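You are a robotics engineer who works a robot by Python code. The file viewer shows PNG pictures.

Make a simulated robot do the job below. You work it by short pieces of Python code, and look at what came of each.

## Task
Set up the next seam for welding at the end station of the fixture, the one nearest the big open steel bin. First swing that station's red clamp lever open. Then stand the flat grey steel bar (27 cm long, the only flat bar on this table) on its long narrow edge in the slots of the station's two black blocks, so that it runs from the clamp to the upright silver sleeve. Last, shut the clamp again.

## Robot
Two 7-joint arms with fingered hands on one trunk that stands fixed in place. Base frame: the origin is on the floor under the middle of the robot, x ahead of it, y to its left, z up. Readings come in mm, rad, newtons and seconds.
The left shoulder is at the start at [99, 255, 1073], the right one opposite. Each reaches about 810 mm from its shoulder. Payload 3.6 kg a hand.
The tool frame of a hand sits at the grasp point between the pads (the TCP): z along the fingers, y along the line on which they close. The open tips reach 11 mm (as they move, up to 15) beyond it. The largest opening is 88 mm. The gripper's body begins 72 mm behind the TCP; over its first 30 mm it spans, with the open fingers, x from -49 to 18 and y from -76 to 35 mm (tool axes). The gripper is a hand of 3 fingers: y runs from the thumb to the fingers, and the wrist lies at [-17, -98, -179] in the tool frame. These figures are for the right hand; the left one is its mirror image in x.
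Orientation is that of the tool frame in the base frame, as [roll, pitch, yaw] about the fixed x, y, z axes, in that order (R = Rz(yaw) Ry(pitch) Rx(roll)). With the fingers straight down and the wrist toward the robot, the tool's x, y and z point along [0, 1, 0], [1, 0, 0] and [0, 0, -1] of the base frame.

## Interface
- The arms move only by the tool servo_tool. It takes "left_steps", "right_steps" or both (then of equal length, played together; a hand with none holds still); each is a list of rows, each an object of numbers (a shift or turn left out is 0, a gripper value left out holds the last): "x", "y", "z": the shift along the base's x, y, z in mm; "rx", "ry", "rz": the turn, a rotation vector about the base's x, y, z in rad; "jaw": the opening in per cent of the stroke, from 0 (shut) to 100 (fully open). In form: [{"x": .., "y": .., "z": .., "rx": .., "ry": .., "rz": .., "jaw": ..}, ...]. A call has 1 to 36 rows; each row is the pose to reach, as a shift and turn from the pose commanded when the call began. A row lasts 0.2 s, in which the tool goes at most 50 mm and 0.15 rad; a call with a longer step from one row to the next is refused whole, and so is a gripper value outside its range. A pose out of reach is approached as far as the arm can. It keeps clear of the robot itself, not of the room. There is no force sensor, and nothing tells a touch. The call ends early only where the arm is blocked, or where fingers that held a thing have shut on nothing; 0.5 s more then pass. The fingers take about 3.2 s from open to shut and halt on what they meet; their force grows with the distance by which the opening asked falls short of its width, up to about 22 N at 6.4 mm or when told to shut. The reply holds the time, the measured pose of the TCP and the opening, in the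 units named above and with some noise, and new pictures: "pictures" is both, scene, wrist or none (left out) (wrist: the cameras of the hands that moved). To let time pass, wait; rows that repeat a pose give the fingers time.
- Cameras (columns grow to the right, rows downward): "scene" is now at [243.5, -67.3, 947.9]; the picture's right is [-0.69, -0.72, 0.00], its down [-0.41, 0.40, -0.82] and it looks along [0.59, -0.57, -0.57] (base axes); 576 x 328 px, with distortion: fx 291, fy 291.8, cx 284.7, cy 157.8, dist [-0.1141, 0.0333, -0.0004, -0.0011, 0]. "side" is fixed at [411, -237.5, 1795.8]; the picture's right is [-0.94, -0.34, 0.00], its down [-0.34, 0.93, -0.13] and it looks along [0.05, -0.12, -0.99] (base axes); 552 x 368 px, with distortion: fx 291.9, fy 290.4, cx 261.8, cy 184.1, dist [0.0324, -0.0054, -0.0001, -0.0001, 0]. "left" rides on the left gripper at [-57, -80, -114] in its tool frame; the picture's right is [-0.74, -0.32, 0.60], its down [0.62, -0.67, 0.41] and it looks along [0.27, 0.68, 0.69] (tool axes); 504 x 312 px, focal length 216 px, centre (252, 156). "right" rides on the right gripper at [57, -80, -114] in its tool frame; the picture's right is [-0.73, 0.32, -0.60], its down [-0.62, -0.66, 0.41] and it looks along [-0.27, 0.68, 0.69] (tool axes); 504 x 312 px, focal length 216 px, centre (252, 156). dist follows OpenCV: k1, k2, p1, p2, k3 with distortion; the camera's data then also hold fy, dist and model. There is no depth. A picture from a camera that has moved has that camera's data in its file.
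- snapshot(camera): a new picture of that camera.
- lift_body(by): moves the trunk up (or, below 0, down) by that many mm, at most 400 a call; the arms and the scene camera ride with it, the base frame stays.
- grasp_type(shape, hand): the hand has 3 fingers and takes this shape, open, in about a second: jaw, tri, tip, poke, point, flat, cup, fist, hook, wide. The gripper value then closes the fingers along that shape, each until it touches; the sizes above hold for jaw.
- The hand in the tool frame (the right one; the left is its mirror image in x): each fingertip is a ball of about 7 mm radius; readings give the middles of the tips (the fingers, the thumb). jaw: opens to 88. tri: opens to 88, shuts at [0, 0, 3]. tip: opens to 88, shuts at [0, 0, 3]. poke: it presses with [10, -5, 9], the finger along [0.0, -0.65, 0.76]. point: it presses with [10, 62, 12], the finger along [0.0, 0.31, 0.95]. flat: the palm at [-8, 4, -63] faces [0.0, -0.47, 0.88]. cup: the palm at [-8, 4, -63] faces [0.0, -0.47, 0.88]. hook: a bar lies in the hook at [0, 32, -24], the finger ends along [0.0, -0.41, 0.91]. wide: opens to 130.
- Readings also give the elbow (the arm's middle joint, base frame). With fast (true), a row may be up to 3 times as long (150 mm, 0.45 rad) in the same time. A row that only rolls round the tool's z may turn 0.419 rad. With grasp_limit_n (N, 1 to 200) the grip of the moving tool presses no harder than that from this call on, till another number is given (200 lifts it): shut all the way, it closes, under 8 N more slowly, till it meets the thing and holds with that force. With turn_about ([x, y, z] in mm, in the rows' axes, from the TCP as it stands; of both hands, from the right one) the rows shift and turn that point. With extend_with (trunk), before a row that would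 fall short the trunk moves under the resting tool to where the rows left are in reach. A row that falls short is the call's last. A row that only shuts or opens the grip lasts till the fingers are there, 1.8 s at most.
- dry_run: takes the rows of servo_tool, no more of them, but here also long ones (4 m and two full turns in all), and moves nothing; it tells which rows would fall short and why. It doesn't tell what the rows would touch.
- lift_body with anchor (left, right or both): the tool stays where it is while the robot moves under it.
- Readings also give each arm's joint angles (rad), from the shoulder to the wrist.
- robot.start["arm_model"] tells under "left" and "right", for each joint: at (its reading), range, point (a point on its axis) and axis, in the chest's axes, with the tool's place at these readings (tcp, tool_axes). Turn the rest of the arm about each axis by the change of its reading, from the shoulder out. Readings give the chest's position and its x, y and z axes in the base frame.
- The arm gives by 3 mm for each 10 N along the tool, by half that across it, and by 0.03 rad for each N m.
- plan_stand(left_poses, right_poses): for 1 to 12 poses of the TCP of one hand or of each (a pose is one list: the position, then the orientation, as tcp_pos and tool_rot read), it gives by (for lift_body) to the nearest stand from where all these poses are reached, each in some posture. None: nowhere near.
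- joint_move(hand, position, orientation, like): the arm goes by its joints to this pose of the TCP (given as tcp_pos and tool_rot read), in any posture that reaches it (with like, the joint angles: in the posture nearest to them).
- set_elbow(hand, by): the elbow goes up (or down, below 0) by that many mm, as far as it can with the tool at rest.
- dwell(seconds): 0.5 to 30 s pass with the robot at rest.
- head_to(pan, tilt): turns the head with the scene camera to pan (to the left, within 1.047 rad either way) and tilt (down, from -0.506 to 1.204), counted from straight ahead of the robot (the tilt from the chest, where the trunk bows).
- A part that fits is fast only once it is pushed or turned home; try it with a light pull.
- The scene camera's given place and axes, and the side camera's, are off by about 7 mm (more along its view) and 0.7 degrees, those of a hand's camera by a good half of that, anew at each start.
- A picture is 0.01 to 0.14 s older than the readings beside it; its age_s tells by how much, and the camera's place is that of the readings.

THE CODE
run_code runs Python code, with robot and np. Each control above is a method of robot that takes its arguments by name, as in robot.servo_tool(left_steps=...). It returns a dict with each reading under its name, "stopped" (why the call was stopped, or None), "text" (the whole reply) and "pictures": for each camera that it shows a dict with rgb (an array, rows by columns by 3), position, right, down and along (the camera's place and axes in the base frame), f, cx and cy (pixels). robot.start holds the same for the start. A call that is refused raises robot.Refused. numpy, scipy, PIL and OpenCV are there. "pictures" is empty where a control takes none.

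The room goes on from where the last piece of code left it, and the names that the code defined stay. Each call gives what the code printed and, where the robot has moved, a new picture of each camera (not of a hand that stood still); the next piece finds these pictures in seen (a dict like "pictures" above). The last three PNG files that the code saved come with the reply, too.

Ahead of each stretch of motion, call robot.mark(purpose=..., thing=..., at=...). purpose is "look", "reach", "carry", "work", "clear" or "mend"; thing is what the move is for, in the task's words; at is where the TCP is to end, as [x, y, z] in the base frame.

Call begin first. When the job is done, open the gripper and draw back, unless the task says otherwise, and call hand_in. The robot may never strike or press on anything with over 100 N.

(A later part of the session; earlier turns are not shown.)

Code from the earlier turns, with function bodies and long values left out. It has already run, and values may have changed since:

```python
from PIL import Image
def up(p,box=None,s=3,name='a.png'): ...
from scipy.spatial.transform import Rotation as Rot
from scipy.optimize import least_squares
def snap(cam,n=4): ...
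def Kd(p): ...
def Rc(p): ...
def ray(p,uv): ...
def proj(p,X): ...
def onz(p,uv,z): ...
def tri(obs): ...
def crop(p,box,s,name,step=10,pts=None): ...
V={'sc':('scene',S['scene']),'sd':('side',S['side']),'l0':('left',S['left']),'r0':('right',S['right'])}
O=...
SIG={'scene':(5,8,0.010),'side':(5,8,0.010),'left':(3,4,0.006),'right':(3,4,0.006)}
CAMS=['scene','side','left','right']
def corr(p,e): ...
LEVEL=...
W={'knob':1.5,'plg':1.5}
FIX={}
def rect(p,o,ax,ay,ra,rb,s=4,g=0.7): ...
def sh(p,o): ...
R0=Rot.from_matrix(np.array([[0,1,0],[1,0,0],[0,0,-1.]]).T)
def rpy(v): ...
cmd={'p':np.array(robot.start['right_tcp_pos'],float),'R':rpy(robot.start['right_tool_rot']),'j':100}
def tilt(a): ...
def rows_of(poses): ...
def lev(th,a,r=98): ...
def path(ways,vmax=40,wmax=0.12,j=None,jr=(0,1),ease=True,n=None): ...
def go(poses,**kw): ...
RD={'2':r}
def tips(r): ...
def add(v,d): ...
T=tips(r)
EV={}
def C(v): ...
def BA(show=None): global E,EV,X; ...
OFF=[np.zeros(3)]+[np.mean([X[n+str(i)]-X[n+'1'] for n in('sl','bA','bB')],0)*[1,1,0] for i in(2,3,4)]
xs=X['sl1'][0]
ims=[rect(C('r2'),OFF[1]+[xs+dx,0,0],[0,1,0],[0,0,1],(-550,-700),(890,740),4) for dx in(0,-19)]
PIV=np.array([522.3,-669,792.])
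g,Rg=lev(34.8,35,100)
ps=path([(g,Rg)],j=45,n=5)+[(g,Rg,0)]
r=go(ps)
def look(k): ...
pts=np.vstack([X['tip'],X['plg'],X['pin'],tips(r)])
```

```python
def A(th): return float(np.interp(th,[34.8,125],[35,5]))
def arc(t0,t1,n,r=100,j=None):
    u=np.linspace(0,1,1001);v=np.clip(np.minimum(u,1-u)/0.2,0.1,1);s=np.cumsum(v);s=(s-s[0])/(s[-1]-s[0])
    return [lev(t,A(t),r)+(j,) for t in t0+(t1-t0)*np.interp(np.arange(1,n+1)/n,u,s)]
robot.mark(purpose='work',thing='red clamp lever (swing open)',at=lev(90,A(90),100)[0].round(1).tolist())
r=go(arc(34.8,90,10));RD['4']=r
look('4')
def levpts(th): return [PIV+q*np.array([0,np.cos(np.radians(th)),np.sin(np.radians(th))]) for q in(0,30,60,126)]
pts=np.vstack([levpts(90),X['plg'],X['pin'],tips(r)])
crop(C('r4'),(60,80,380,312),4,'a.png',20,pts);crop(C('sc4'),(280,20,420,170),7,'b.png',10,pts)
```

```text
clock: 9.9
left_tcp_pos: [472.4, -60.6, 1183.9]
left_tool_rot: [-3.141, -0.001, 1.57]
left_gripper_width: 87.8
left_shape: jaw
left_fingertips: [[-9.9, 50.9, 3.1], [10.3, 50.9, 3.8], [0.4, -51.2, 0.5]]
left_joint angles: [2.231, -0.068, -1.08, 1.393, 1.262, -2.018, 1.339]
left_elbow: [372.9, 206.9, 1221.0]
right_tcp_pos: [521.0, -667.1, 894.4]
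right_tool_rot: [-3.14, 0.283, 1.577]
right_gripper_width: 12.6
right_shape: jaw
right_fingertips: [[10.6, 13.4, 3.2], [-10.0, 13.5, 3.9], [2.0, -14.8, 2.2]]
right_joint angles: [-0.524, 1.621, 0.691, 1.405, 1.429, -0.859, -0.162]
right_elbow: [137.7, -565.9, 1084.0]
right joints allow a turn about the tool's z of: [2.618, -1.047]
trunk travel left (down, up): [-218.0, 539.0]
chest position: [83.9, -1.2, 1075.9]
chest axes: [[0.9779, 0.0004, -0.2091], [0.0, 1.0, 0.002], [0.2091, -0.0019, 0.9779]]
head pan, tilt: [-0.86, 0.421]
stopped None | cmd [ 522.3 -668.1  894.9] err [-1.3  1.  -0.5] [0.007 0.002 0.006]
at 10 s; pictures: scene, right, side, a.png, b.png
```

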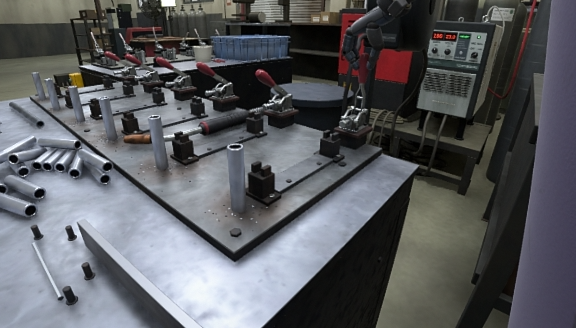

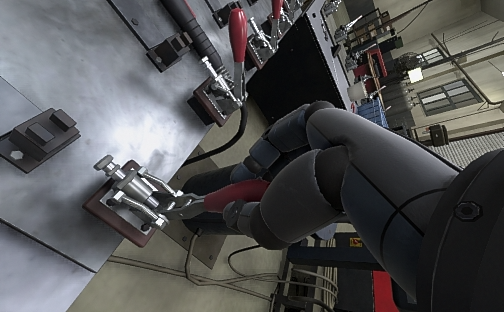

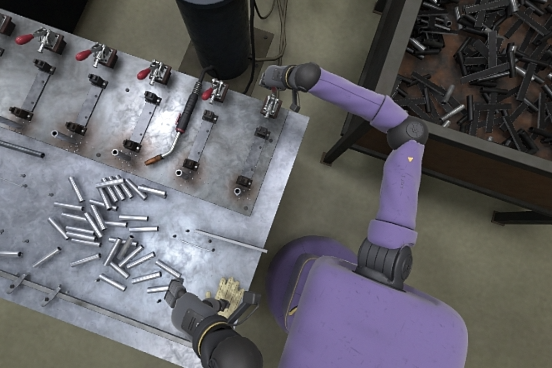

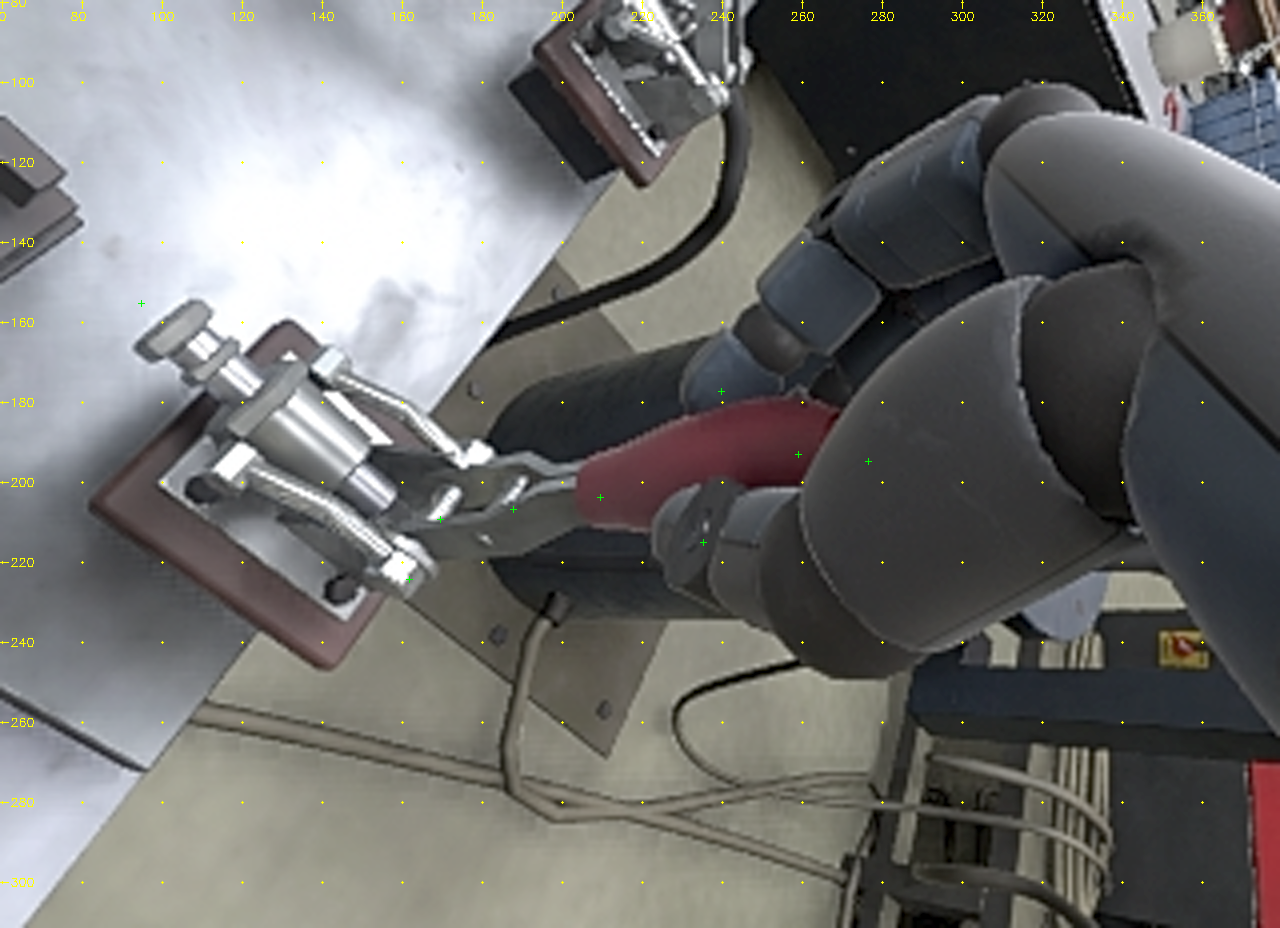

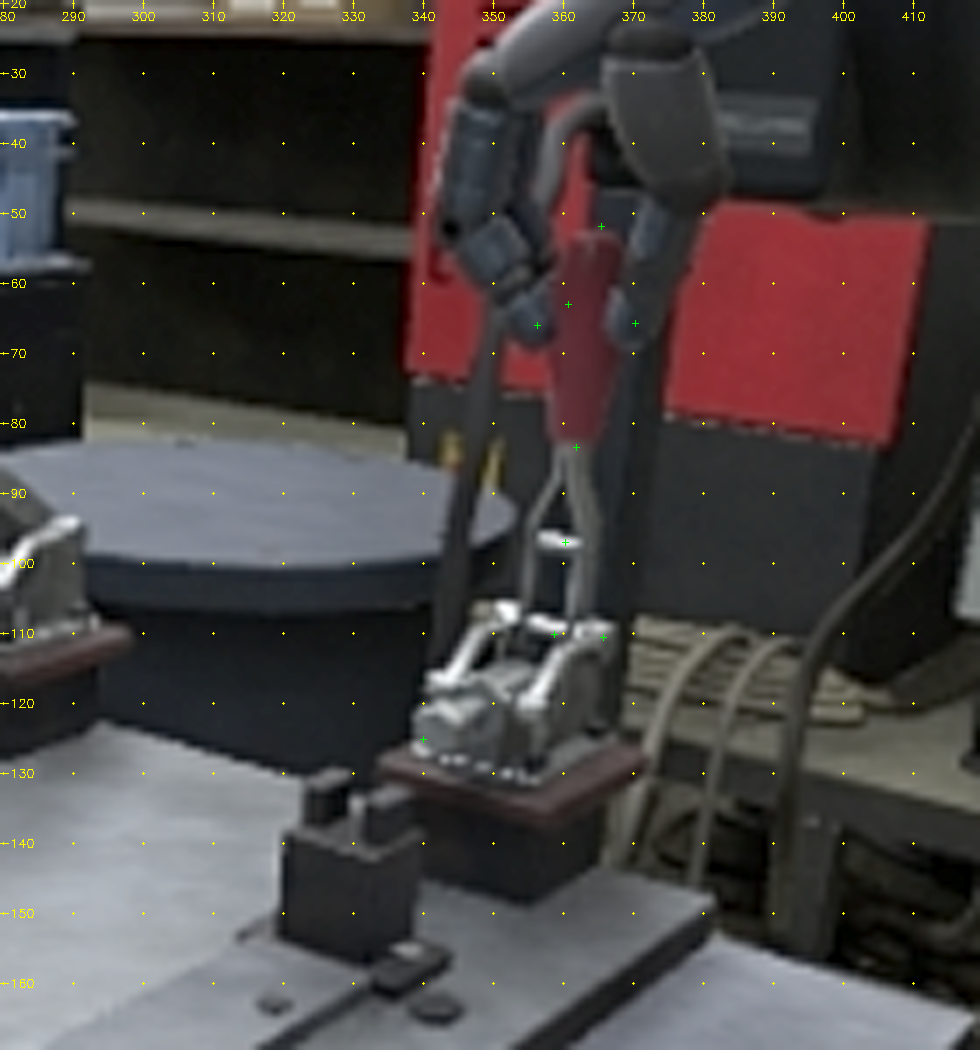

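```python
def onx(p,uv,x):
    o,v=ray(p,uv); return o+v*(x-o[0])/v[0]
for n,uv in dict(plg=(102.3,161.6),nut=(114,171),body=(125,177.5),piv=(170.5,205.8),lp=(188,202.5),kb=(207.5,202.3)).items(): print(n,onx(C('r4'),uv,522.3).round(1))
print(onx(C('r3'),(170.5,192.3),522.3))
print(tri([(C('r4'),np.array((170.5,205.8))),(C('sc4'),np.array((357.5,109)))]))
print(tri([(C('r4'),np.array((158.5,224.5))),(C('r3'),np.array((213.5,259.5))),(C('sc4'),np.array((365.3,111.3)))]))
crop(C('r4'),(80,145,230,250),9,'a.png',10)
Image.fromarray(np.hstack([rect(C(v),[522.3,0,0],[0,1,0],[0,0,1],(-570,-720),(920,740),4) for v in('r3','r4')])).save('b.png')
```

```text
plg [ 522.3 -596.6  776.2]
nut [ 522.3 -609.   776.8]
body [ 522.3 -619.   781.5]
piv [ 522.3 -664.2  799.5]
lp [ 522.3 -663.5  828.2]
kb [ 522.3 -666.7  851.4]
[ 522.3        -586.86153439  777.44107748]
(array([ 524.4238185 , -666.40716993,  794.6198803 ]), [array([-0.,  0.]), array([-0., -0.])])
(array([ 504.97934921, -667.95881252,  793.76037126]), [array([ 0.7, -0.6]), array([-1.2, -0.3]), array([ 0.3, -0.3])])
at 10 s; pictures: a.png, b.png
```

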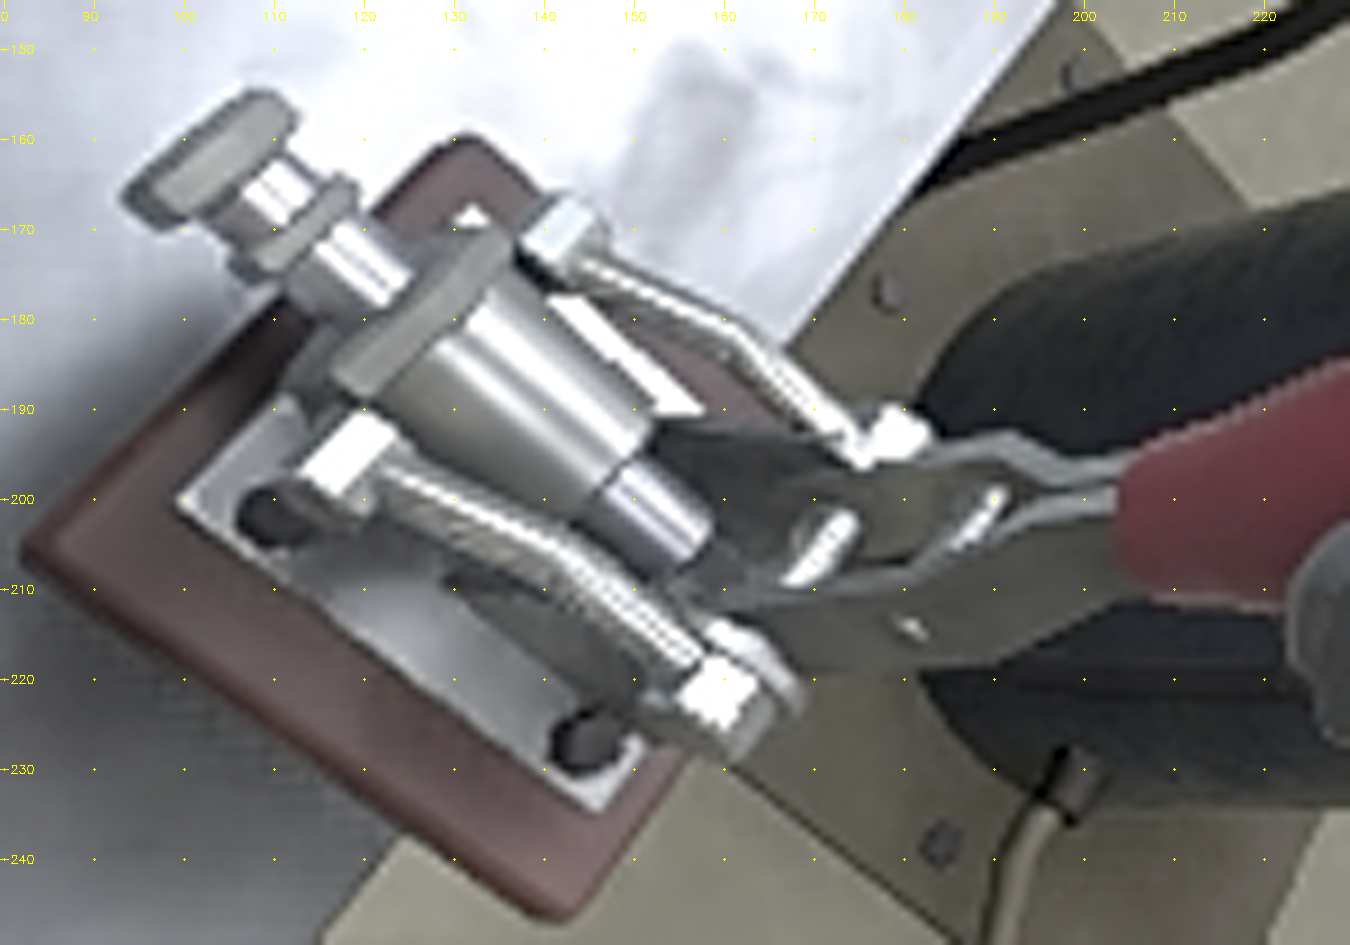

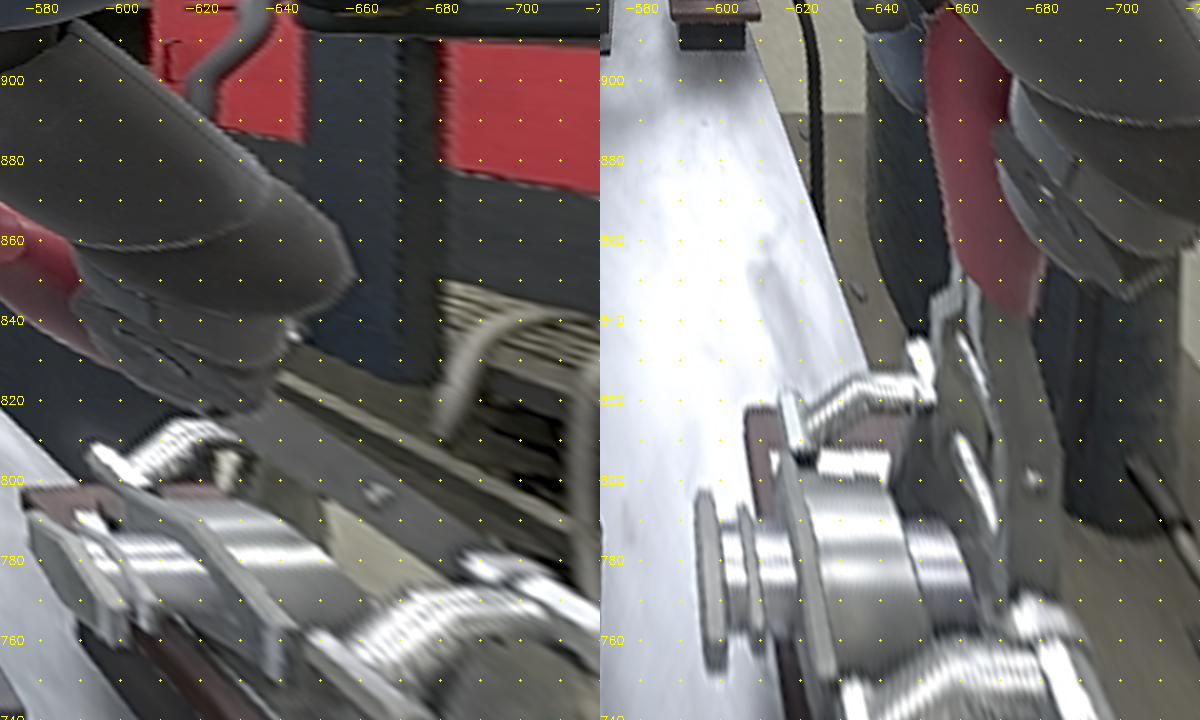

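```python
PIV=np.array([522.3,-668,792.5])
th=90
robot.mark(purpose='work',thing='red clamp lever (swing open)',at=lev(120,A(120),100)[0].round(1).tolist())
import io,contextlib
def goq(ps,**kw):
    with contextlib.redirect_stdout(io.StringIO()): r=go(ps,**kw)
    e=np.array(r['right_tcp_pos'])-cmd['p'];w=(rpy(r['right_tool_rot'])*cmd['R'].inv()).as_rotvec()
    print('t',r['clock'],'stopped',r['stopped'],'tcp',r['right_tcp_pos'],'err',e.round(1),w.round(3),'w',r['right_gripper_width'],r['right_fingertips'],'q',r['right_joint angles'],'elb',r['right_elbow'])
    return r,e,w
for t1 in(105,119):
    r,e,w=goq(arc(th,t1,3));th=t1
    lag=-e@np.array([0,-np.sin(np.radians(th)),np.cos(np.radians(th))]);print(th,'lag',lag)
    if r['stopped'] or lag>2.5 or abs(r['right_gripper_width']-13)>2.5: break
look('5');RD['5']=r
pts=np.vstack([levpts(th),X['plg'],X['pin'],tips(r)])
crop(C('r5'),(20,60,340,312),4,'a.png',20,pts);crop(C('sc5'),(280,20,420,170),7,'b.png',10,pts)
```

```text
t 10.8 stopped None tcp [521.7, -692.6, 891.5] err [-0.6  0.7 -0.5] [ 0.005 -0.003  0.003] w 12.2 [[9.6, 13.7, 4.3], [-9.8, 13.0, 4.8], [2.0, -14.8, 2.2]] q [-0.586, 1.681, 0.681, 1.21, 1.721, -0.812, -0.377] elb [152.6, -561.9, 1094.1]
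105 lag 0.5156042981536885
t 12.0 stopped None tcp [522.7, -715.3, 883.2] err [0.4 0.8 0.3] [ 0.005 -0.002  0.   ] w 12.1 [[9.6, 13.7, 4.3], [-9.8, 13.0, 4.8], [2.0, -14.8, 2.2]] q [-0.754, 1.77, 0.71, 0.976, 2.075, -0.805, -0.625] elb [175.7, -557.2, 1101.0]
119 lag 0.8395525064139294
at 12 s; pictures: scene, right, side, a.png, b.png
```

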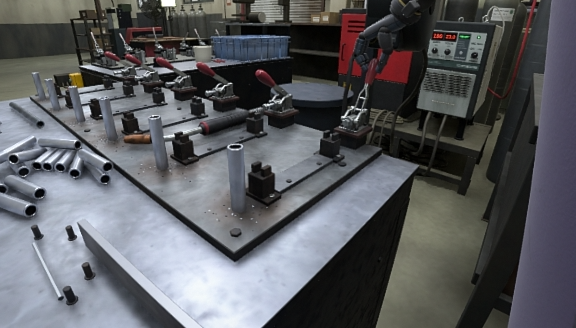

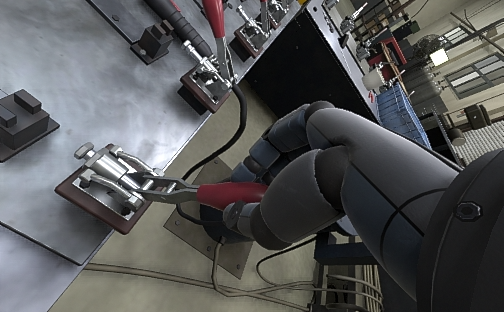

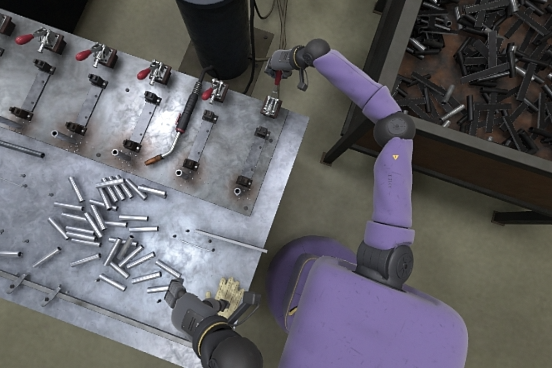

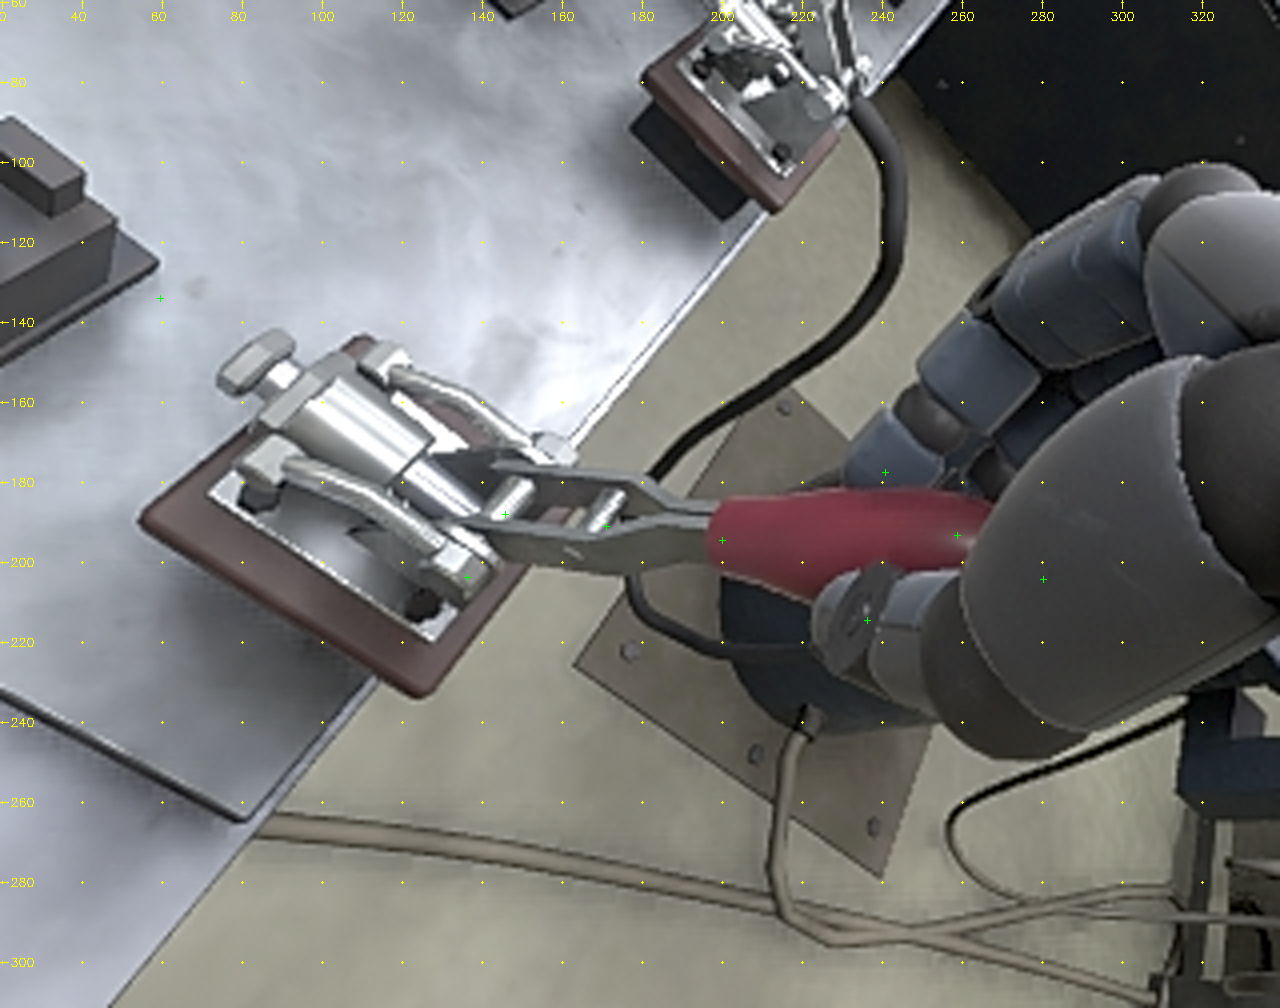

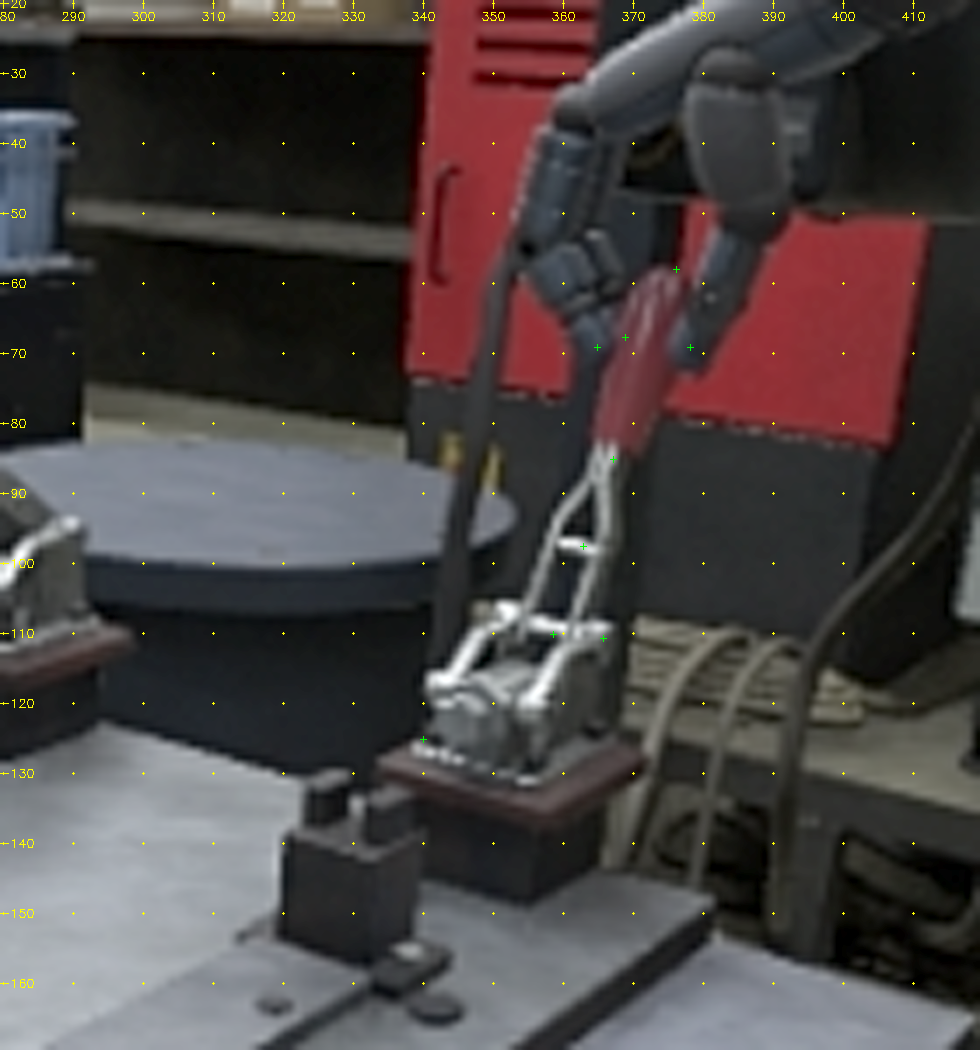

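```python
print(onx(C('r5'),(82.5,149.5),522.3))
def A(th): return float(np.interp(th,[34.8,119,170],[35,7,7]))
robot.mark(purpose='work',thing='red clamp lever (swing open)',at=lev(135,A(135),100)[0].round(1).tolist())
for t1 in(130,141):
    r,e,w=goq(arc(th,t1,3));th=t1
    lag=-e@np.array([0,-np.sin(np.radians(th)),np.cos(np.radians(th))]);print(th,'lag',lag)
    if r['stopped'] or lag>2 or abs(r['right_gripper_width']-12.5)>2.5 or abs(w).max()>0.015: break
look('6');RD['6']=r
pts=np.vstack([levpts(th),X['plg'],X['pin'],tips(r)])
crop(C('r6'),(20,60,340,312),4,'a.png',20,pts);crop(C('sc6'),(280,20,420,170),7,'b.png',10,pts)
```

```text
[ 522.3        -608.99961349  778.6343225 ]
t 12.9 stopped None tcp [523.1, -731.0, 872.5] err [0.8 0.9 0.4] [ 0.008 -0.002  0.003] w 12.1 [[9.6, 13.7, 4.3], [-9.8, 13.0, 4.8], [0.9, -16.6, 2.3]] q [-0.874, 1.813, 0.747, 0.853, 2.229, -0.799, -0.756] elb [191.5, -553.2, 1098.3]
130 lag 0.9681477535700219
t 13.8 stopped None tcp [525.9, -735.8, 866.8] err [3.6 9.5 8.4] [ 0.009 -0.013  0.004] w 12.9 [[10.1, 10.5, 2.3], [-9.8, 10.0, 1.5], [-3.0, -18.7, 1.7]] q [-0.998, 1.859, 0.796, 0.744, 2.37, -0.801, -0.864] elb [209.3, -549.0, 1094.5]
141 lag 12.529878134604736
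at 14 s; pictures: scene, right, side, a.png, b.png
```

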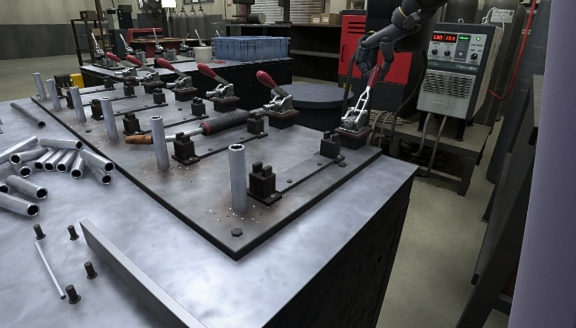

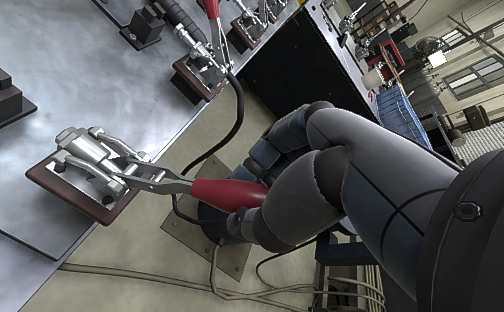

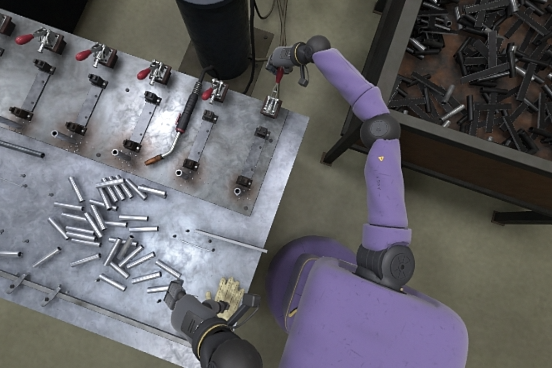

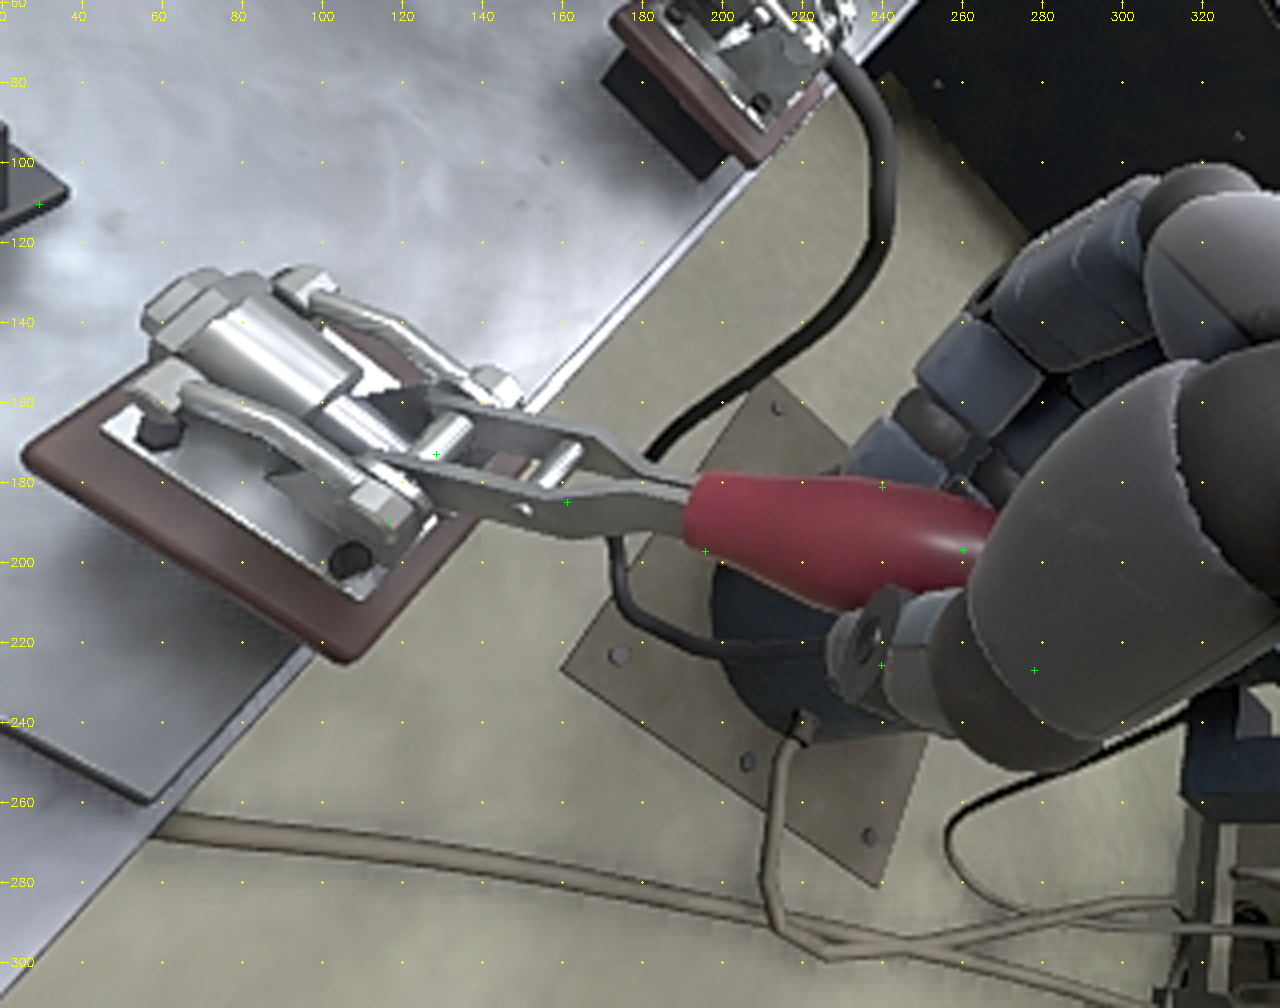

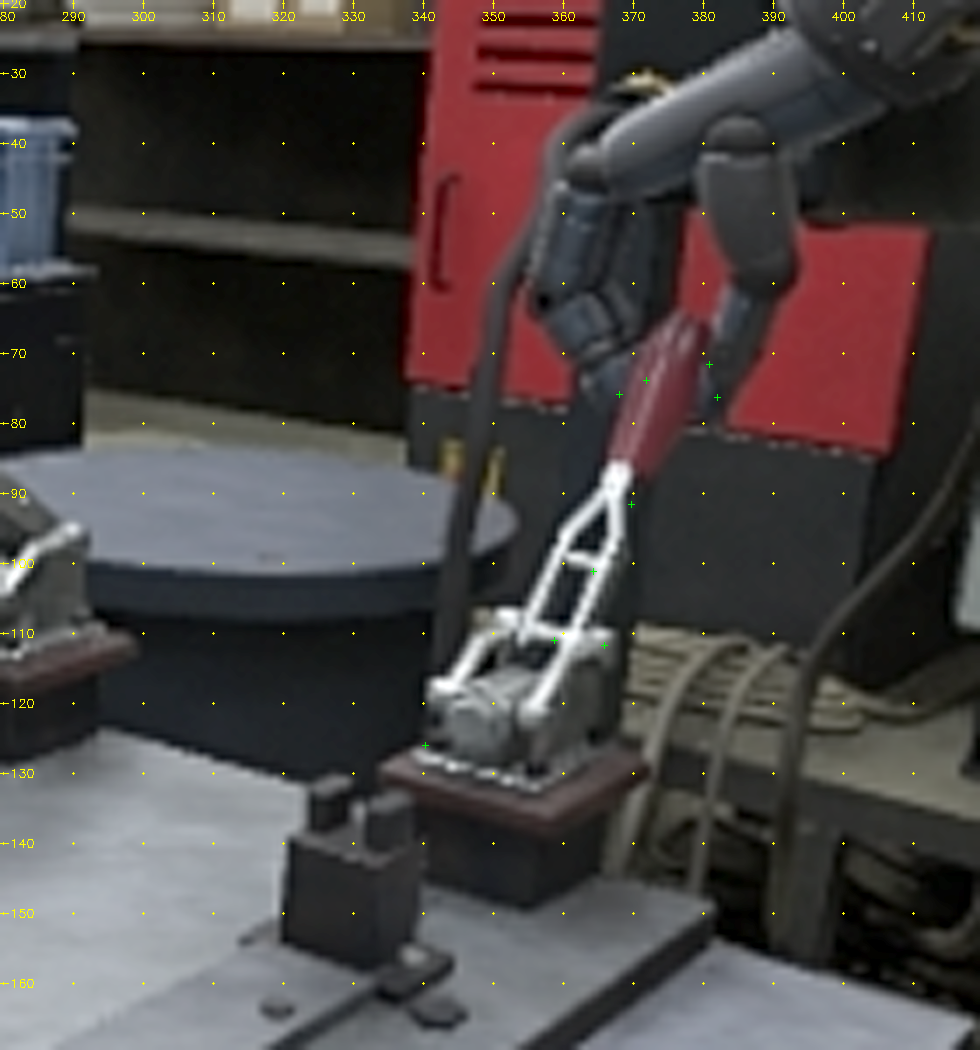

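```python
p131,R131=lev(131,7,100)
robot.mark(purpose='clear',thing='red clamp lever',at=(p131+[0,0,55]).round(1).tolist())
r,e,w=goq([lev(135,7,100)+(None,),(p131,R131,20),(p131,R131,52)])
bc=np.mean([X[n] for n in('bfp','bfm','bnp','bnm')],0);bd=X['bfp']+X['bfm']-X['bnp']-X['bnm'];byaw=np.arctan2(bd[1],bd[0])
Rb=Rot.from_rotvec([0,0,np.pi/2+byaw])*R0
gb=bc+[0,0,-12];print(bc,np.degrees(byaw))
ways=[(p131+[0,3,50],tilt(8)),(np.array([515,-600,945.]),Rot.from_rotvec([0,0,0.3])*tilt(6)),(np.array([497,-290,885.]),Rot.from_rotvec([0,0,1.25])*R0),(gb+[0,-6,95],Rb),(gb+[0,0,55],Rb)]
ps=path(ways,vmax=42,wmax=0.125);print(len(ps))
print(robot.dry_run(right_steps=rows_of(ps+[(gb,Rb,None)]))['text'])
look('7')
pts=np.vstack([levpts(130),X['plg'],X['pin'],tips(r)])
crop(C('r7'),(20,60,340,312),4,'a.png',20,pts)
```

```text
t 16.1 stopped None tcp [521.1, -733.1, 870.4] err [-1.2  0.1 -0.5] [-0.002 -0.001 -0.001] w 45.9 [[10.3, 31.4, 3.9], [-10.1, 30.3, 4.0], [0.3, -30.8, 1.3]] q [-0.871, 1.81, 0.742, 0.855, 2.224, -0.792, -0.759] elb [190.9, -553.8, 1098.1]
[ 492.14529564 -136.51038701  739.37038397] 3.943503348977153
22
right hand would fall short: row 23 (row 23: joint 1, 2 at its end (1 is at the shoulder); short by 19.0 mm and 0.0 rad; another posture of the arm reaches the last pose; with extend_with the robot looks for a place from which the rows are in reach)
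right fingertips at the last pose, as now bent (base frame): [[479.0, -106.0, 724.0], [499.0, -105.0, 724.0], [493.0, -167.0, 726.0]]
at 16 s; pictures: scene, right, left, side, a.png
```

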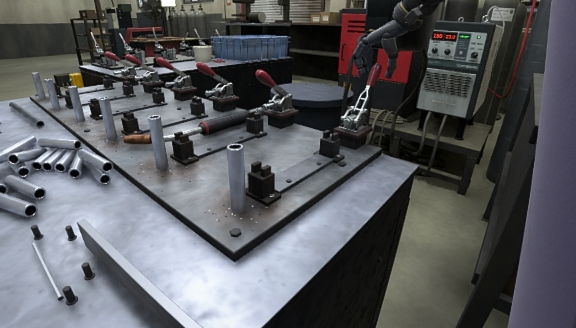

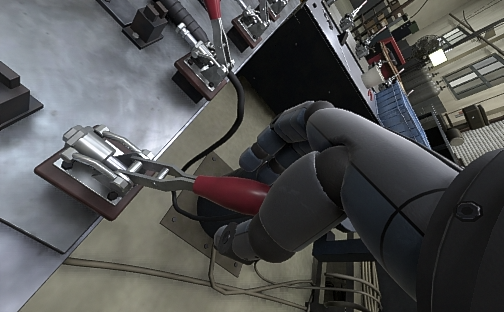

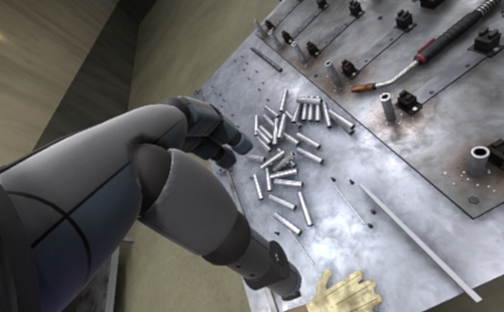

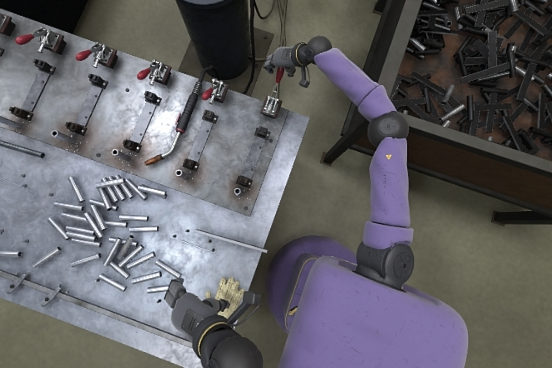

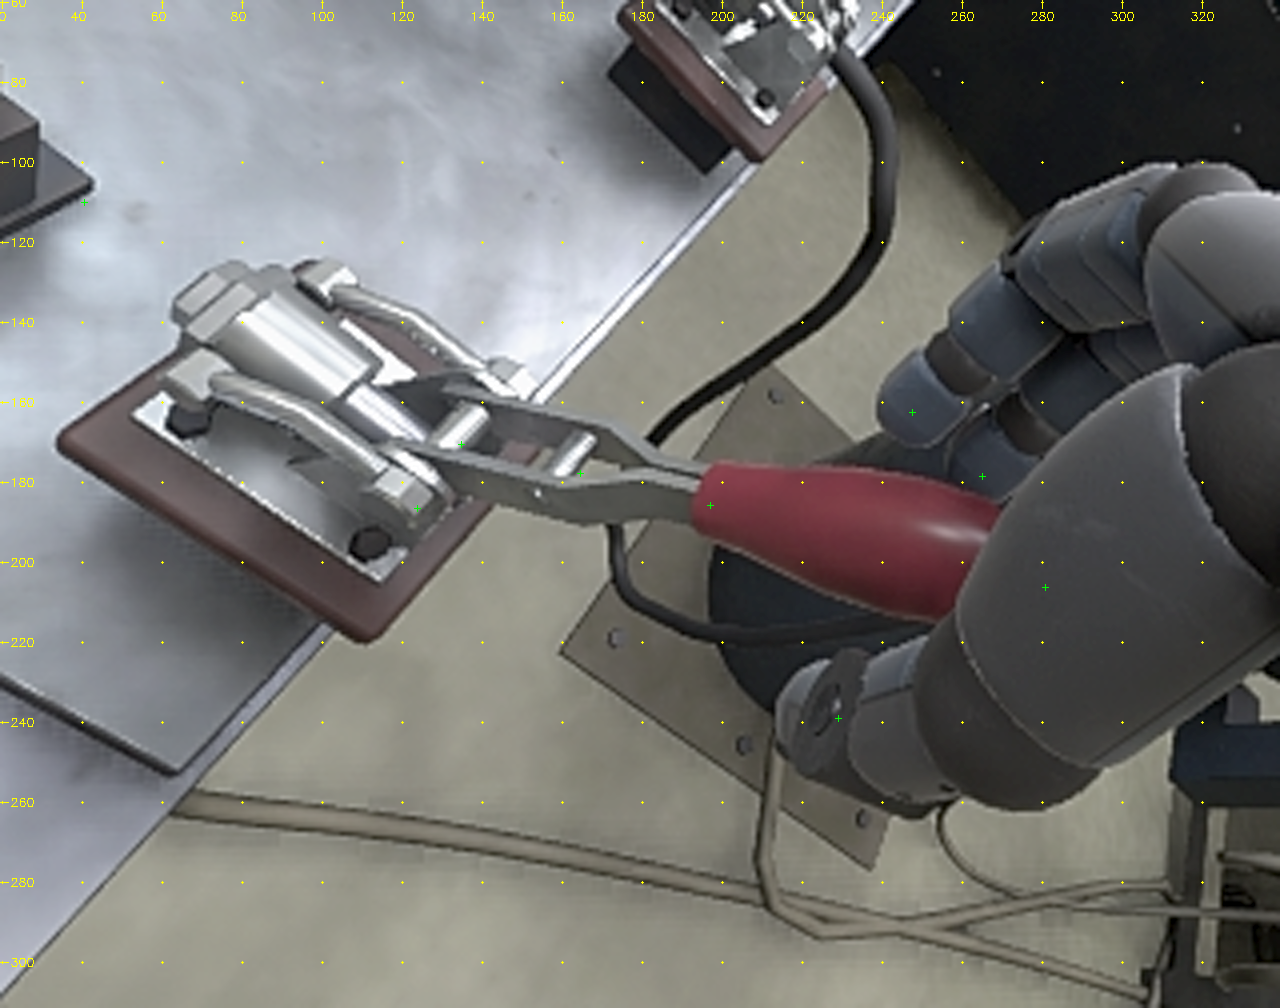

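```python
AM=robot.start['arm_model']['right'];RNG=np.array(AM['range'])
CH=(np.array(r['chest position']),np.array(r['chest axes']).T)
def fk(q,ch=None):
    ch=ch or CH
    R=np.eye(3);t=np.zeros(3);J=[]
    for i in range(7):
        p=np.array(AM['point'][i]);J.append(ch[0]+ch[1]@(R@p+t))
        Ri=Rot.from_rotvec(np.array(AM['axis'][i])*(q[i]-AM['at'][i])).as_matrix()
        t=R@(p-Ri@p)+t;R=R@Ri
    return ch[0]+ch[1]@(R@np.array(AM['tcp'])+t),Rot.from_matrix(ch[1]@R@np.array(AM['tool_axes']).T),np.array(J)
q=np.array(r['right_joint angles']);p,R,J=fk(q);print(p,r['right_tcp_pos'],(R*rpy(r['right_tool_rot']).inv()).magnitude(),J.round())
def ik(p,R,q0,ez=None,ch=None):
    def f(q):
        a,b,J=fk(q,ch);return np.r_[a-p,200*(b*R.inv()).as_rotvec(),0.3*(q-q0),0 if ez is None else 0.05*(J[3][2]-ez)]
    s=least_squares(f,np.clip(q0,RNG[:,0]+1e-3,RNG[:,1]-1e-3),bounds=(RNG[:,0],RNG[:,1]));return s.x,np.linalg.norm(s.fun[:6]),fk(s.x,ch)[2]
place=np.array([522.5,-458,784.])
for nm,(pp,RR) in dict(bar=(gb,Rb),place=(place,R0),lev=(p131,R131),above=(p131+[0,3,50],R131)).items():
    for ez in(900,950,1000,1050,1100):
        for q0 in([0.8,0.8,0.5,1.5,0.5,-1,0],q):
            qq,er,J=ik(pp,RR,np.array(q0),ez);print(nm,ez,qq.round(2),round(er,1),J[3].round())
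```

```text
[ 518.67020851 -733.39364414  875.51117228] [521.1, -733.1, 870.4] 0.005936418827628828 [[ 100. -188. 1073.]
 [ 100. -256. 1073.]
 [ 119. -347. 1083.]
 [ 192. -555. 1098.]
 [ 256. -627. 1090.]
 [ 420. -728. 1055.]
 [ 453. -733. 1011.]]
bar 900 [ 1.    0.65 -1.    1.66  1.47 -1.22 -0.9 ] 0.0 [ 299. -425.  900.]
bar 900 [-1.15  2.57  0.71  1.73  2.62 -0.4  -1.42] 13.8 [ 370. -410. 1109.]
bar 950 [ 1.24  0.73 -1.35  1.66  1.66 -1.01 -0.9 ] 0.0 [ 320. -442.  949.]
bar 950 [-1.15  2.57  0.71  1.73  2.62 -0.4  -1.42] 13.8 [ 370. -410. 1109.]
bar 1000 [ 1.49  0.73 -1.71  1.66  1.86 -0.81 -0.95] 0.0 [ 340. -443.  999.]
bar 1000 [-1.15  2.57  0.71  1.73  2.62 -0.4  -1.42] 13.8 [ 370. -410. 1109.]
bar 1050 [ 1.74  0.67 -2.06  1.66  2.14 -0.62 -1.08] 0.0 [ 359. -431. 1049.]
bar 1050 [-1.15  2.57  0.71  1.73  2.62 -0.4  -1.42] 13.8 [ 370. -410. 1109.]
bar 1100 [ 1.94  0.54 -2.39  1.66  2.61 -0.46 -1.4 ] 0.0 [ 377. -400. 1098.]
bar 1100 [-1.15  2.57  0.71  1.73  2.62 -0.4  -1.42] 13.8 [ 370. -410. 1109.]
place 900 [ 0.3   0.97  0.03  1.86  0.87 -1.21  0.23] 0.0 [ 145. -513.  900.]
place 900 [-1.15  1.72  0.98  1.86  1.05 -0.64  0.72] 0.1 [ 170. -561. 1071.]
place 950 [ 0.32  1.17 -0.16  1.86  0.95 -1.05  0.38] 0.0 [ 143. -541.  950.]
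place 950 [-1.15  1.72  0.98  1.86  1.05 -0.64  0.72] 0.1 [ 170. -561. 1071.]
place 1000 [ 0.51  1.34 -0.48  1.86  1.01 -0.88  0.51] 0.0 [ 149. -557. 1000.]
place 1000 [-1.15  1.72  0.98  1.86  1.05 -0.64  0.72] 0.1 [ 171. -561. 1071.]
place 1050 [ 1.32  1.45 -1.43  1.86  1.04 -0.72  0.64] 0.0 [ 162. -562. 1047.]
place 1050 [-1.15  1.72  0.98  1.86  1.05 -0.64  0.72] 0.0 [ 171. -561. 1071.]
place 1100 [ 2.32  1.36 -2.57  1.86  1.04 -0.56  0.8 ] 0.0 [ 180. -558. 1093.]
place 1100 [-0.76  1.8   0.5   1.86  1.04 -0.54  0.82] 0.0 [ 183. -557. 1100.]
lev 900 [ 1.09  0.84  0.55  0.83  0.46 -1.48 -0.93] 0.4 [ 267. -499.  967.]
lev 900 [-1.15  1.79  1.15  0.83  2.06 -0.85 -0.72] 0.2 [ 194. -555. 1081.]
lev 950 [ 1.09  0.85  0.54  0.83  0.47 -1.48 -0.93] 0.1 [ 266. -500.  968.]
lev 950 [-1.15  1.79  1.15  0.82  2.06 -0.85 -0.72] 0.1 [ 194. -555. 1081.]
lev 1000 [ 0.97  1.15 -0.13  0.82  1.18 -1.23 -0.7 ] 0.0 [ 210. -540.  999.]
lev 1000 [-1.15  1.79  1.15  0.82  2.06 -0.85 -0.72] 0.1 [ 194. -555. 1081.]
lev 1050 [ 1.36  1.34 -1.04  0.82  1.7  -0.99 -0.66] 0.0 [ 193. -554. 1048.]
lev 1050 [-1.15  1.79  1.15  0.82  2.06 -0.85 -0.72] 0.0 [ 195. -555. 1081.]
lev 1100 [ 2.21  1.31 -2.36  0.82  2.25 -0.79 -0.77] 0.0 [ 199. -552. 1096.]
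lev 1100 [-0.88  1.84  0.69  0.82  2.3  -0.78 -0.79] 0.0 [ 200. -552. 1100.]
above 900 [ 1.19  0.88  0.47  0.85  0.46 -1.57 -0.89] 0.5 [ 272. -505.  990.]
above 900 [-1.15  1.77  1.39  0.85  1.84 -1.01 -0.63] 0.2 [ 189. -556. 1087.]
above 950 [ 1.19  0.88  0.47  0.85  0.46 -1.57 -0.89] 0.2 [ 271. -505.  990.]
above 950 [-1.15  1.77  1.39  0.85  1.84 -1.01 -0.63] 0.1 [ 190. -556. 1087.]
above 1000 [ 1.11  1.04  0.15  0.85  0.84 -1.46 -0.75] 0.0 [ 239. -527. 1000.]
above 1000 [-1.15  1.77  1.39  0.85  1.84 -1.01 -0.63] 0.1 [ 190. -556. 1087.]
above 1050 [ 1.31  1.31 -0.72  0.85  1.47 -1.18 -0.62] 0.0 [ 198. -553. 1048.]
above 1050 [-1.15  1.77  1.39  0.85  1.85 -1.01 -0.63] 0.0 [ 190. -556. 1087.]
above 1100 [ 2.16  1.36 -2.01  0.85  1.94 -0.97 -0.65] 0.0 [ 190. -555. 1096.]
above 1100 [-0.91  1.79  1.02  0.85  1.99 -0.95 -0.66] 0.0 [ 190. -555. 1100.]
at 16 s; pictures: none, as the robot has not moved
```

```python
def Z(a): return Rot.from_rotvec([0,0,a])
cands={}
for x1 in(515,470,430):
  for z1 in(900,850):
    for yw in(0.0,0.5,0.9):
      ways=[(p131+[0,3,50],tilt(8)),(np.array([(x1+522)/2,-630,925.]),Z(yw*0.3)*tilt(5)),(np.array([x1,-440,z1]),Z(yw)*R0),(np.array([(x1+492)/2,-270,860.]),Z((yw+1.64)/2+0.1)*R0),(gb+[0,-6,95],Rb),(gb+[0,0,55],Rb)]
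      ps=path(ways,vmax=42,wmax=0.125)
      t=robot.dry_run(right_steps=rows_of(ps+[(gb,Rb,None),(gb-[0,0,25],Rb,None)]))['text'].split('\n')[0]
      cands[x1,z1,yw]=ps;print(x1,z1,yw,len(ps),t[:150])
```

```text
515 900 0.0 29 right hand would fall short: row 30, 31 (row 30: joint 1, 2 at its end (1 is at the shoulder); short by 19.0 mm and 0.0 rad; another posture of the ar
515 900 0.5 24 right hand would fall short: row 25, 26 (row 25: joint 1, 2 at its end (1 is at the shoulder); short by 19.0 mm and 0.0 rad; another posture of the ar
515 900 0.9 23 right hand would fall short: row 24, 25 (row 24: joint 1, 2 at its end (1 is at the shoulder); short by 19.0 mm and 0.0 rad; another posture of the ar
515 850 0.0 30 right hand would fall short: row 31, 32 (row 31: joint 1, 2 at its end (1 is at the shoulder); short by 19.0 mm and 0.0 rad; another posture of the ar
515 850 0.5 25 right hand would fall short: row 26, 27 (row 26: joint 1, 2 at its end (1 is at the shoulder); short by 19.0 mm and 0.0 rad; another posture of the ar
515 850 0.9 22 right hand would fall short: row 23, 24 (row 23: joint 1, 2 at its end (1 is at the shoulder); short by 19.0 mm and 0.0 rad; another posture of the ar
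470 900 0.0 30 every row is in reach
470 900 0.5 24 every row is in reach
470 900 0.9 23 every row is in reach
470 850 0.0 30 every row is in reach
470 850 0.5 25 every row is in reach
470 850 0.9 23 every row is in reach
430 900 0.0 30 every row is in reach
430 900 0.5 25 every row is in reach
430 900 0.9 23 every row is in reach
430 850 0.0 30 every row is in reach
430 850 0.5 25 every row is in reach
430 850 0.9 23 every row is in reach
at 16 s; pictures: scene, side
```

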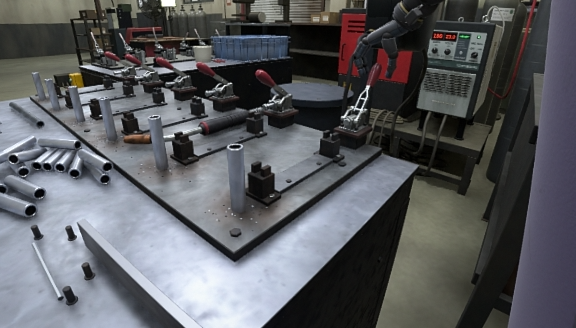

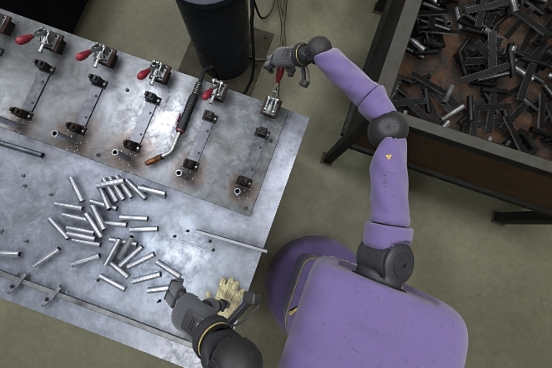

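```python
print(tri([(C('sd'),np.array((372,114.5))),(C('sc2'),np.array((533.5,75)))]))
for z in(800,850): print(onz(C('sd'),(372,114.5),z),onz(C('sd'),(551,176),z))
crop(C('sc2'),(440,20,576,328),3,'a.png',20)
```

```text
(array([ 211.83194382, -666.36843973,  915.8668146 ]), [array([-4.1, -1. ]), array([ 9.9, -0.7])])
[ 171.26609919 -724.2251471   800.        ] [-453.6006923  -714.25031881  800.        ]
[ 183.16922803 -699.79736422  850.        ] [-410.32420953 -690.32335278  850.        ]
at 16 s; pictures: a.png
```

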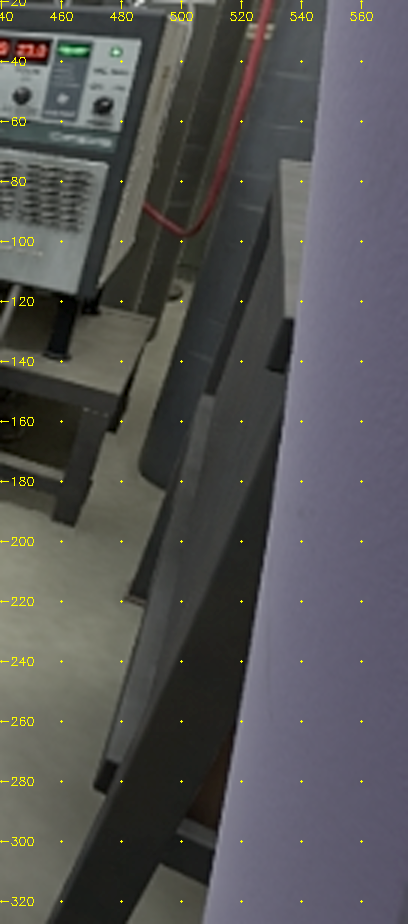

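```python
x1,z1,yw=455,885,0.6
ways=[(p131+[0,3,50],tilt(8)),(np.array([(x1+522)/2,-630,925.]),Z(yw*0.3)*tilt(5)),(np.array([x1,-440,z1]),Z(yw)*R0),(np.array([(x1+492)/2,-270,860.]),Z((yw+1.64)/2+0.1)*R0),(gb+[0,-6,95],Rb),(gb+[0,0,55],Rb)]
ps=path(ways,vmax=42,wmax=0.125)
t=robot.dry_run(right_steps=rows_of(ps+[(gb,Rb,None)]))['text'];print(t)
if t.startswith('every'):
    robot.mark(purpose='reach',thing='flat grey steel bar',at=gb.round(1).tolist())
    r=go(ps);RD['8']=r;look('8')
    pts=np.vstack([list(X.values()),tips(r)])
    crop(C('r8'),(0,0,504,312),3,'a.png',20,pts);crop(C('sc8'),(0,100,300,328),4,'b.png',20,pts)
```

```text
every row is in reach
right fingertips at the last pose, as now bent (base frame): [[479.0, -106.0, 724.0], [499.0, -105.0, 724.0], [493.0, -167.0, 726.0]]
Traceback (most recent call last):
  File "code22", line 8, in <module>
    r=go(ps);RD['8']=r;look('8')
  File "code10", line 19, in go
    r=robot.servo_tool(right_steps=rows_of(poses),**kw);LOG.append(r)
Refused: row 6 steps farther than a row can; nothing moved
at 16 s; pictures: scene, side
```

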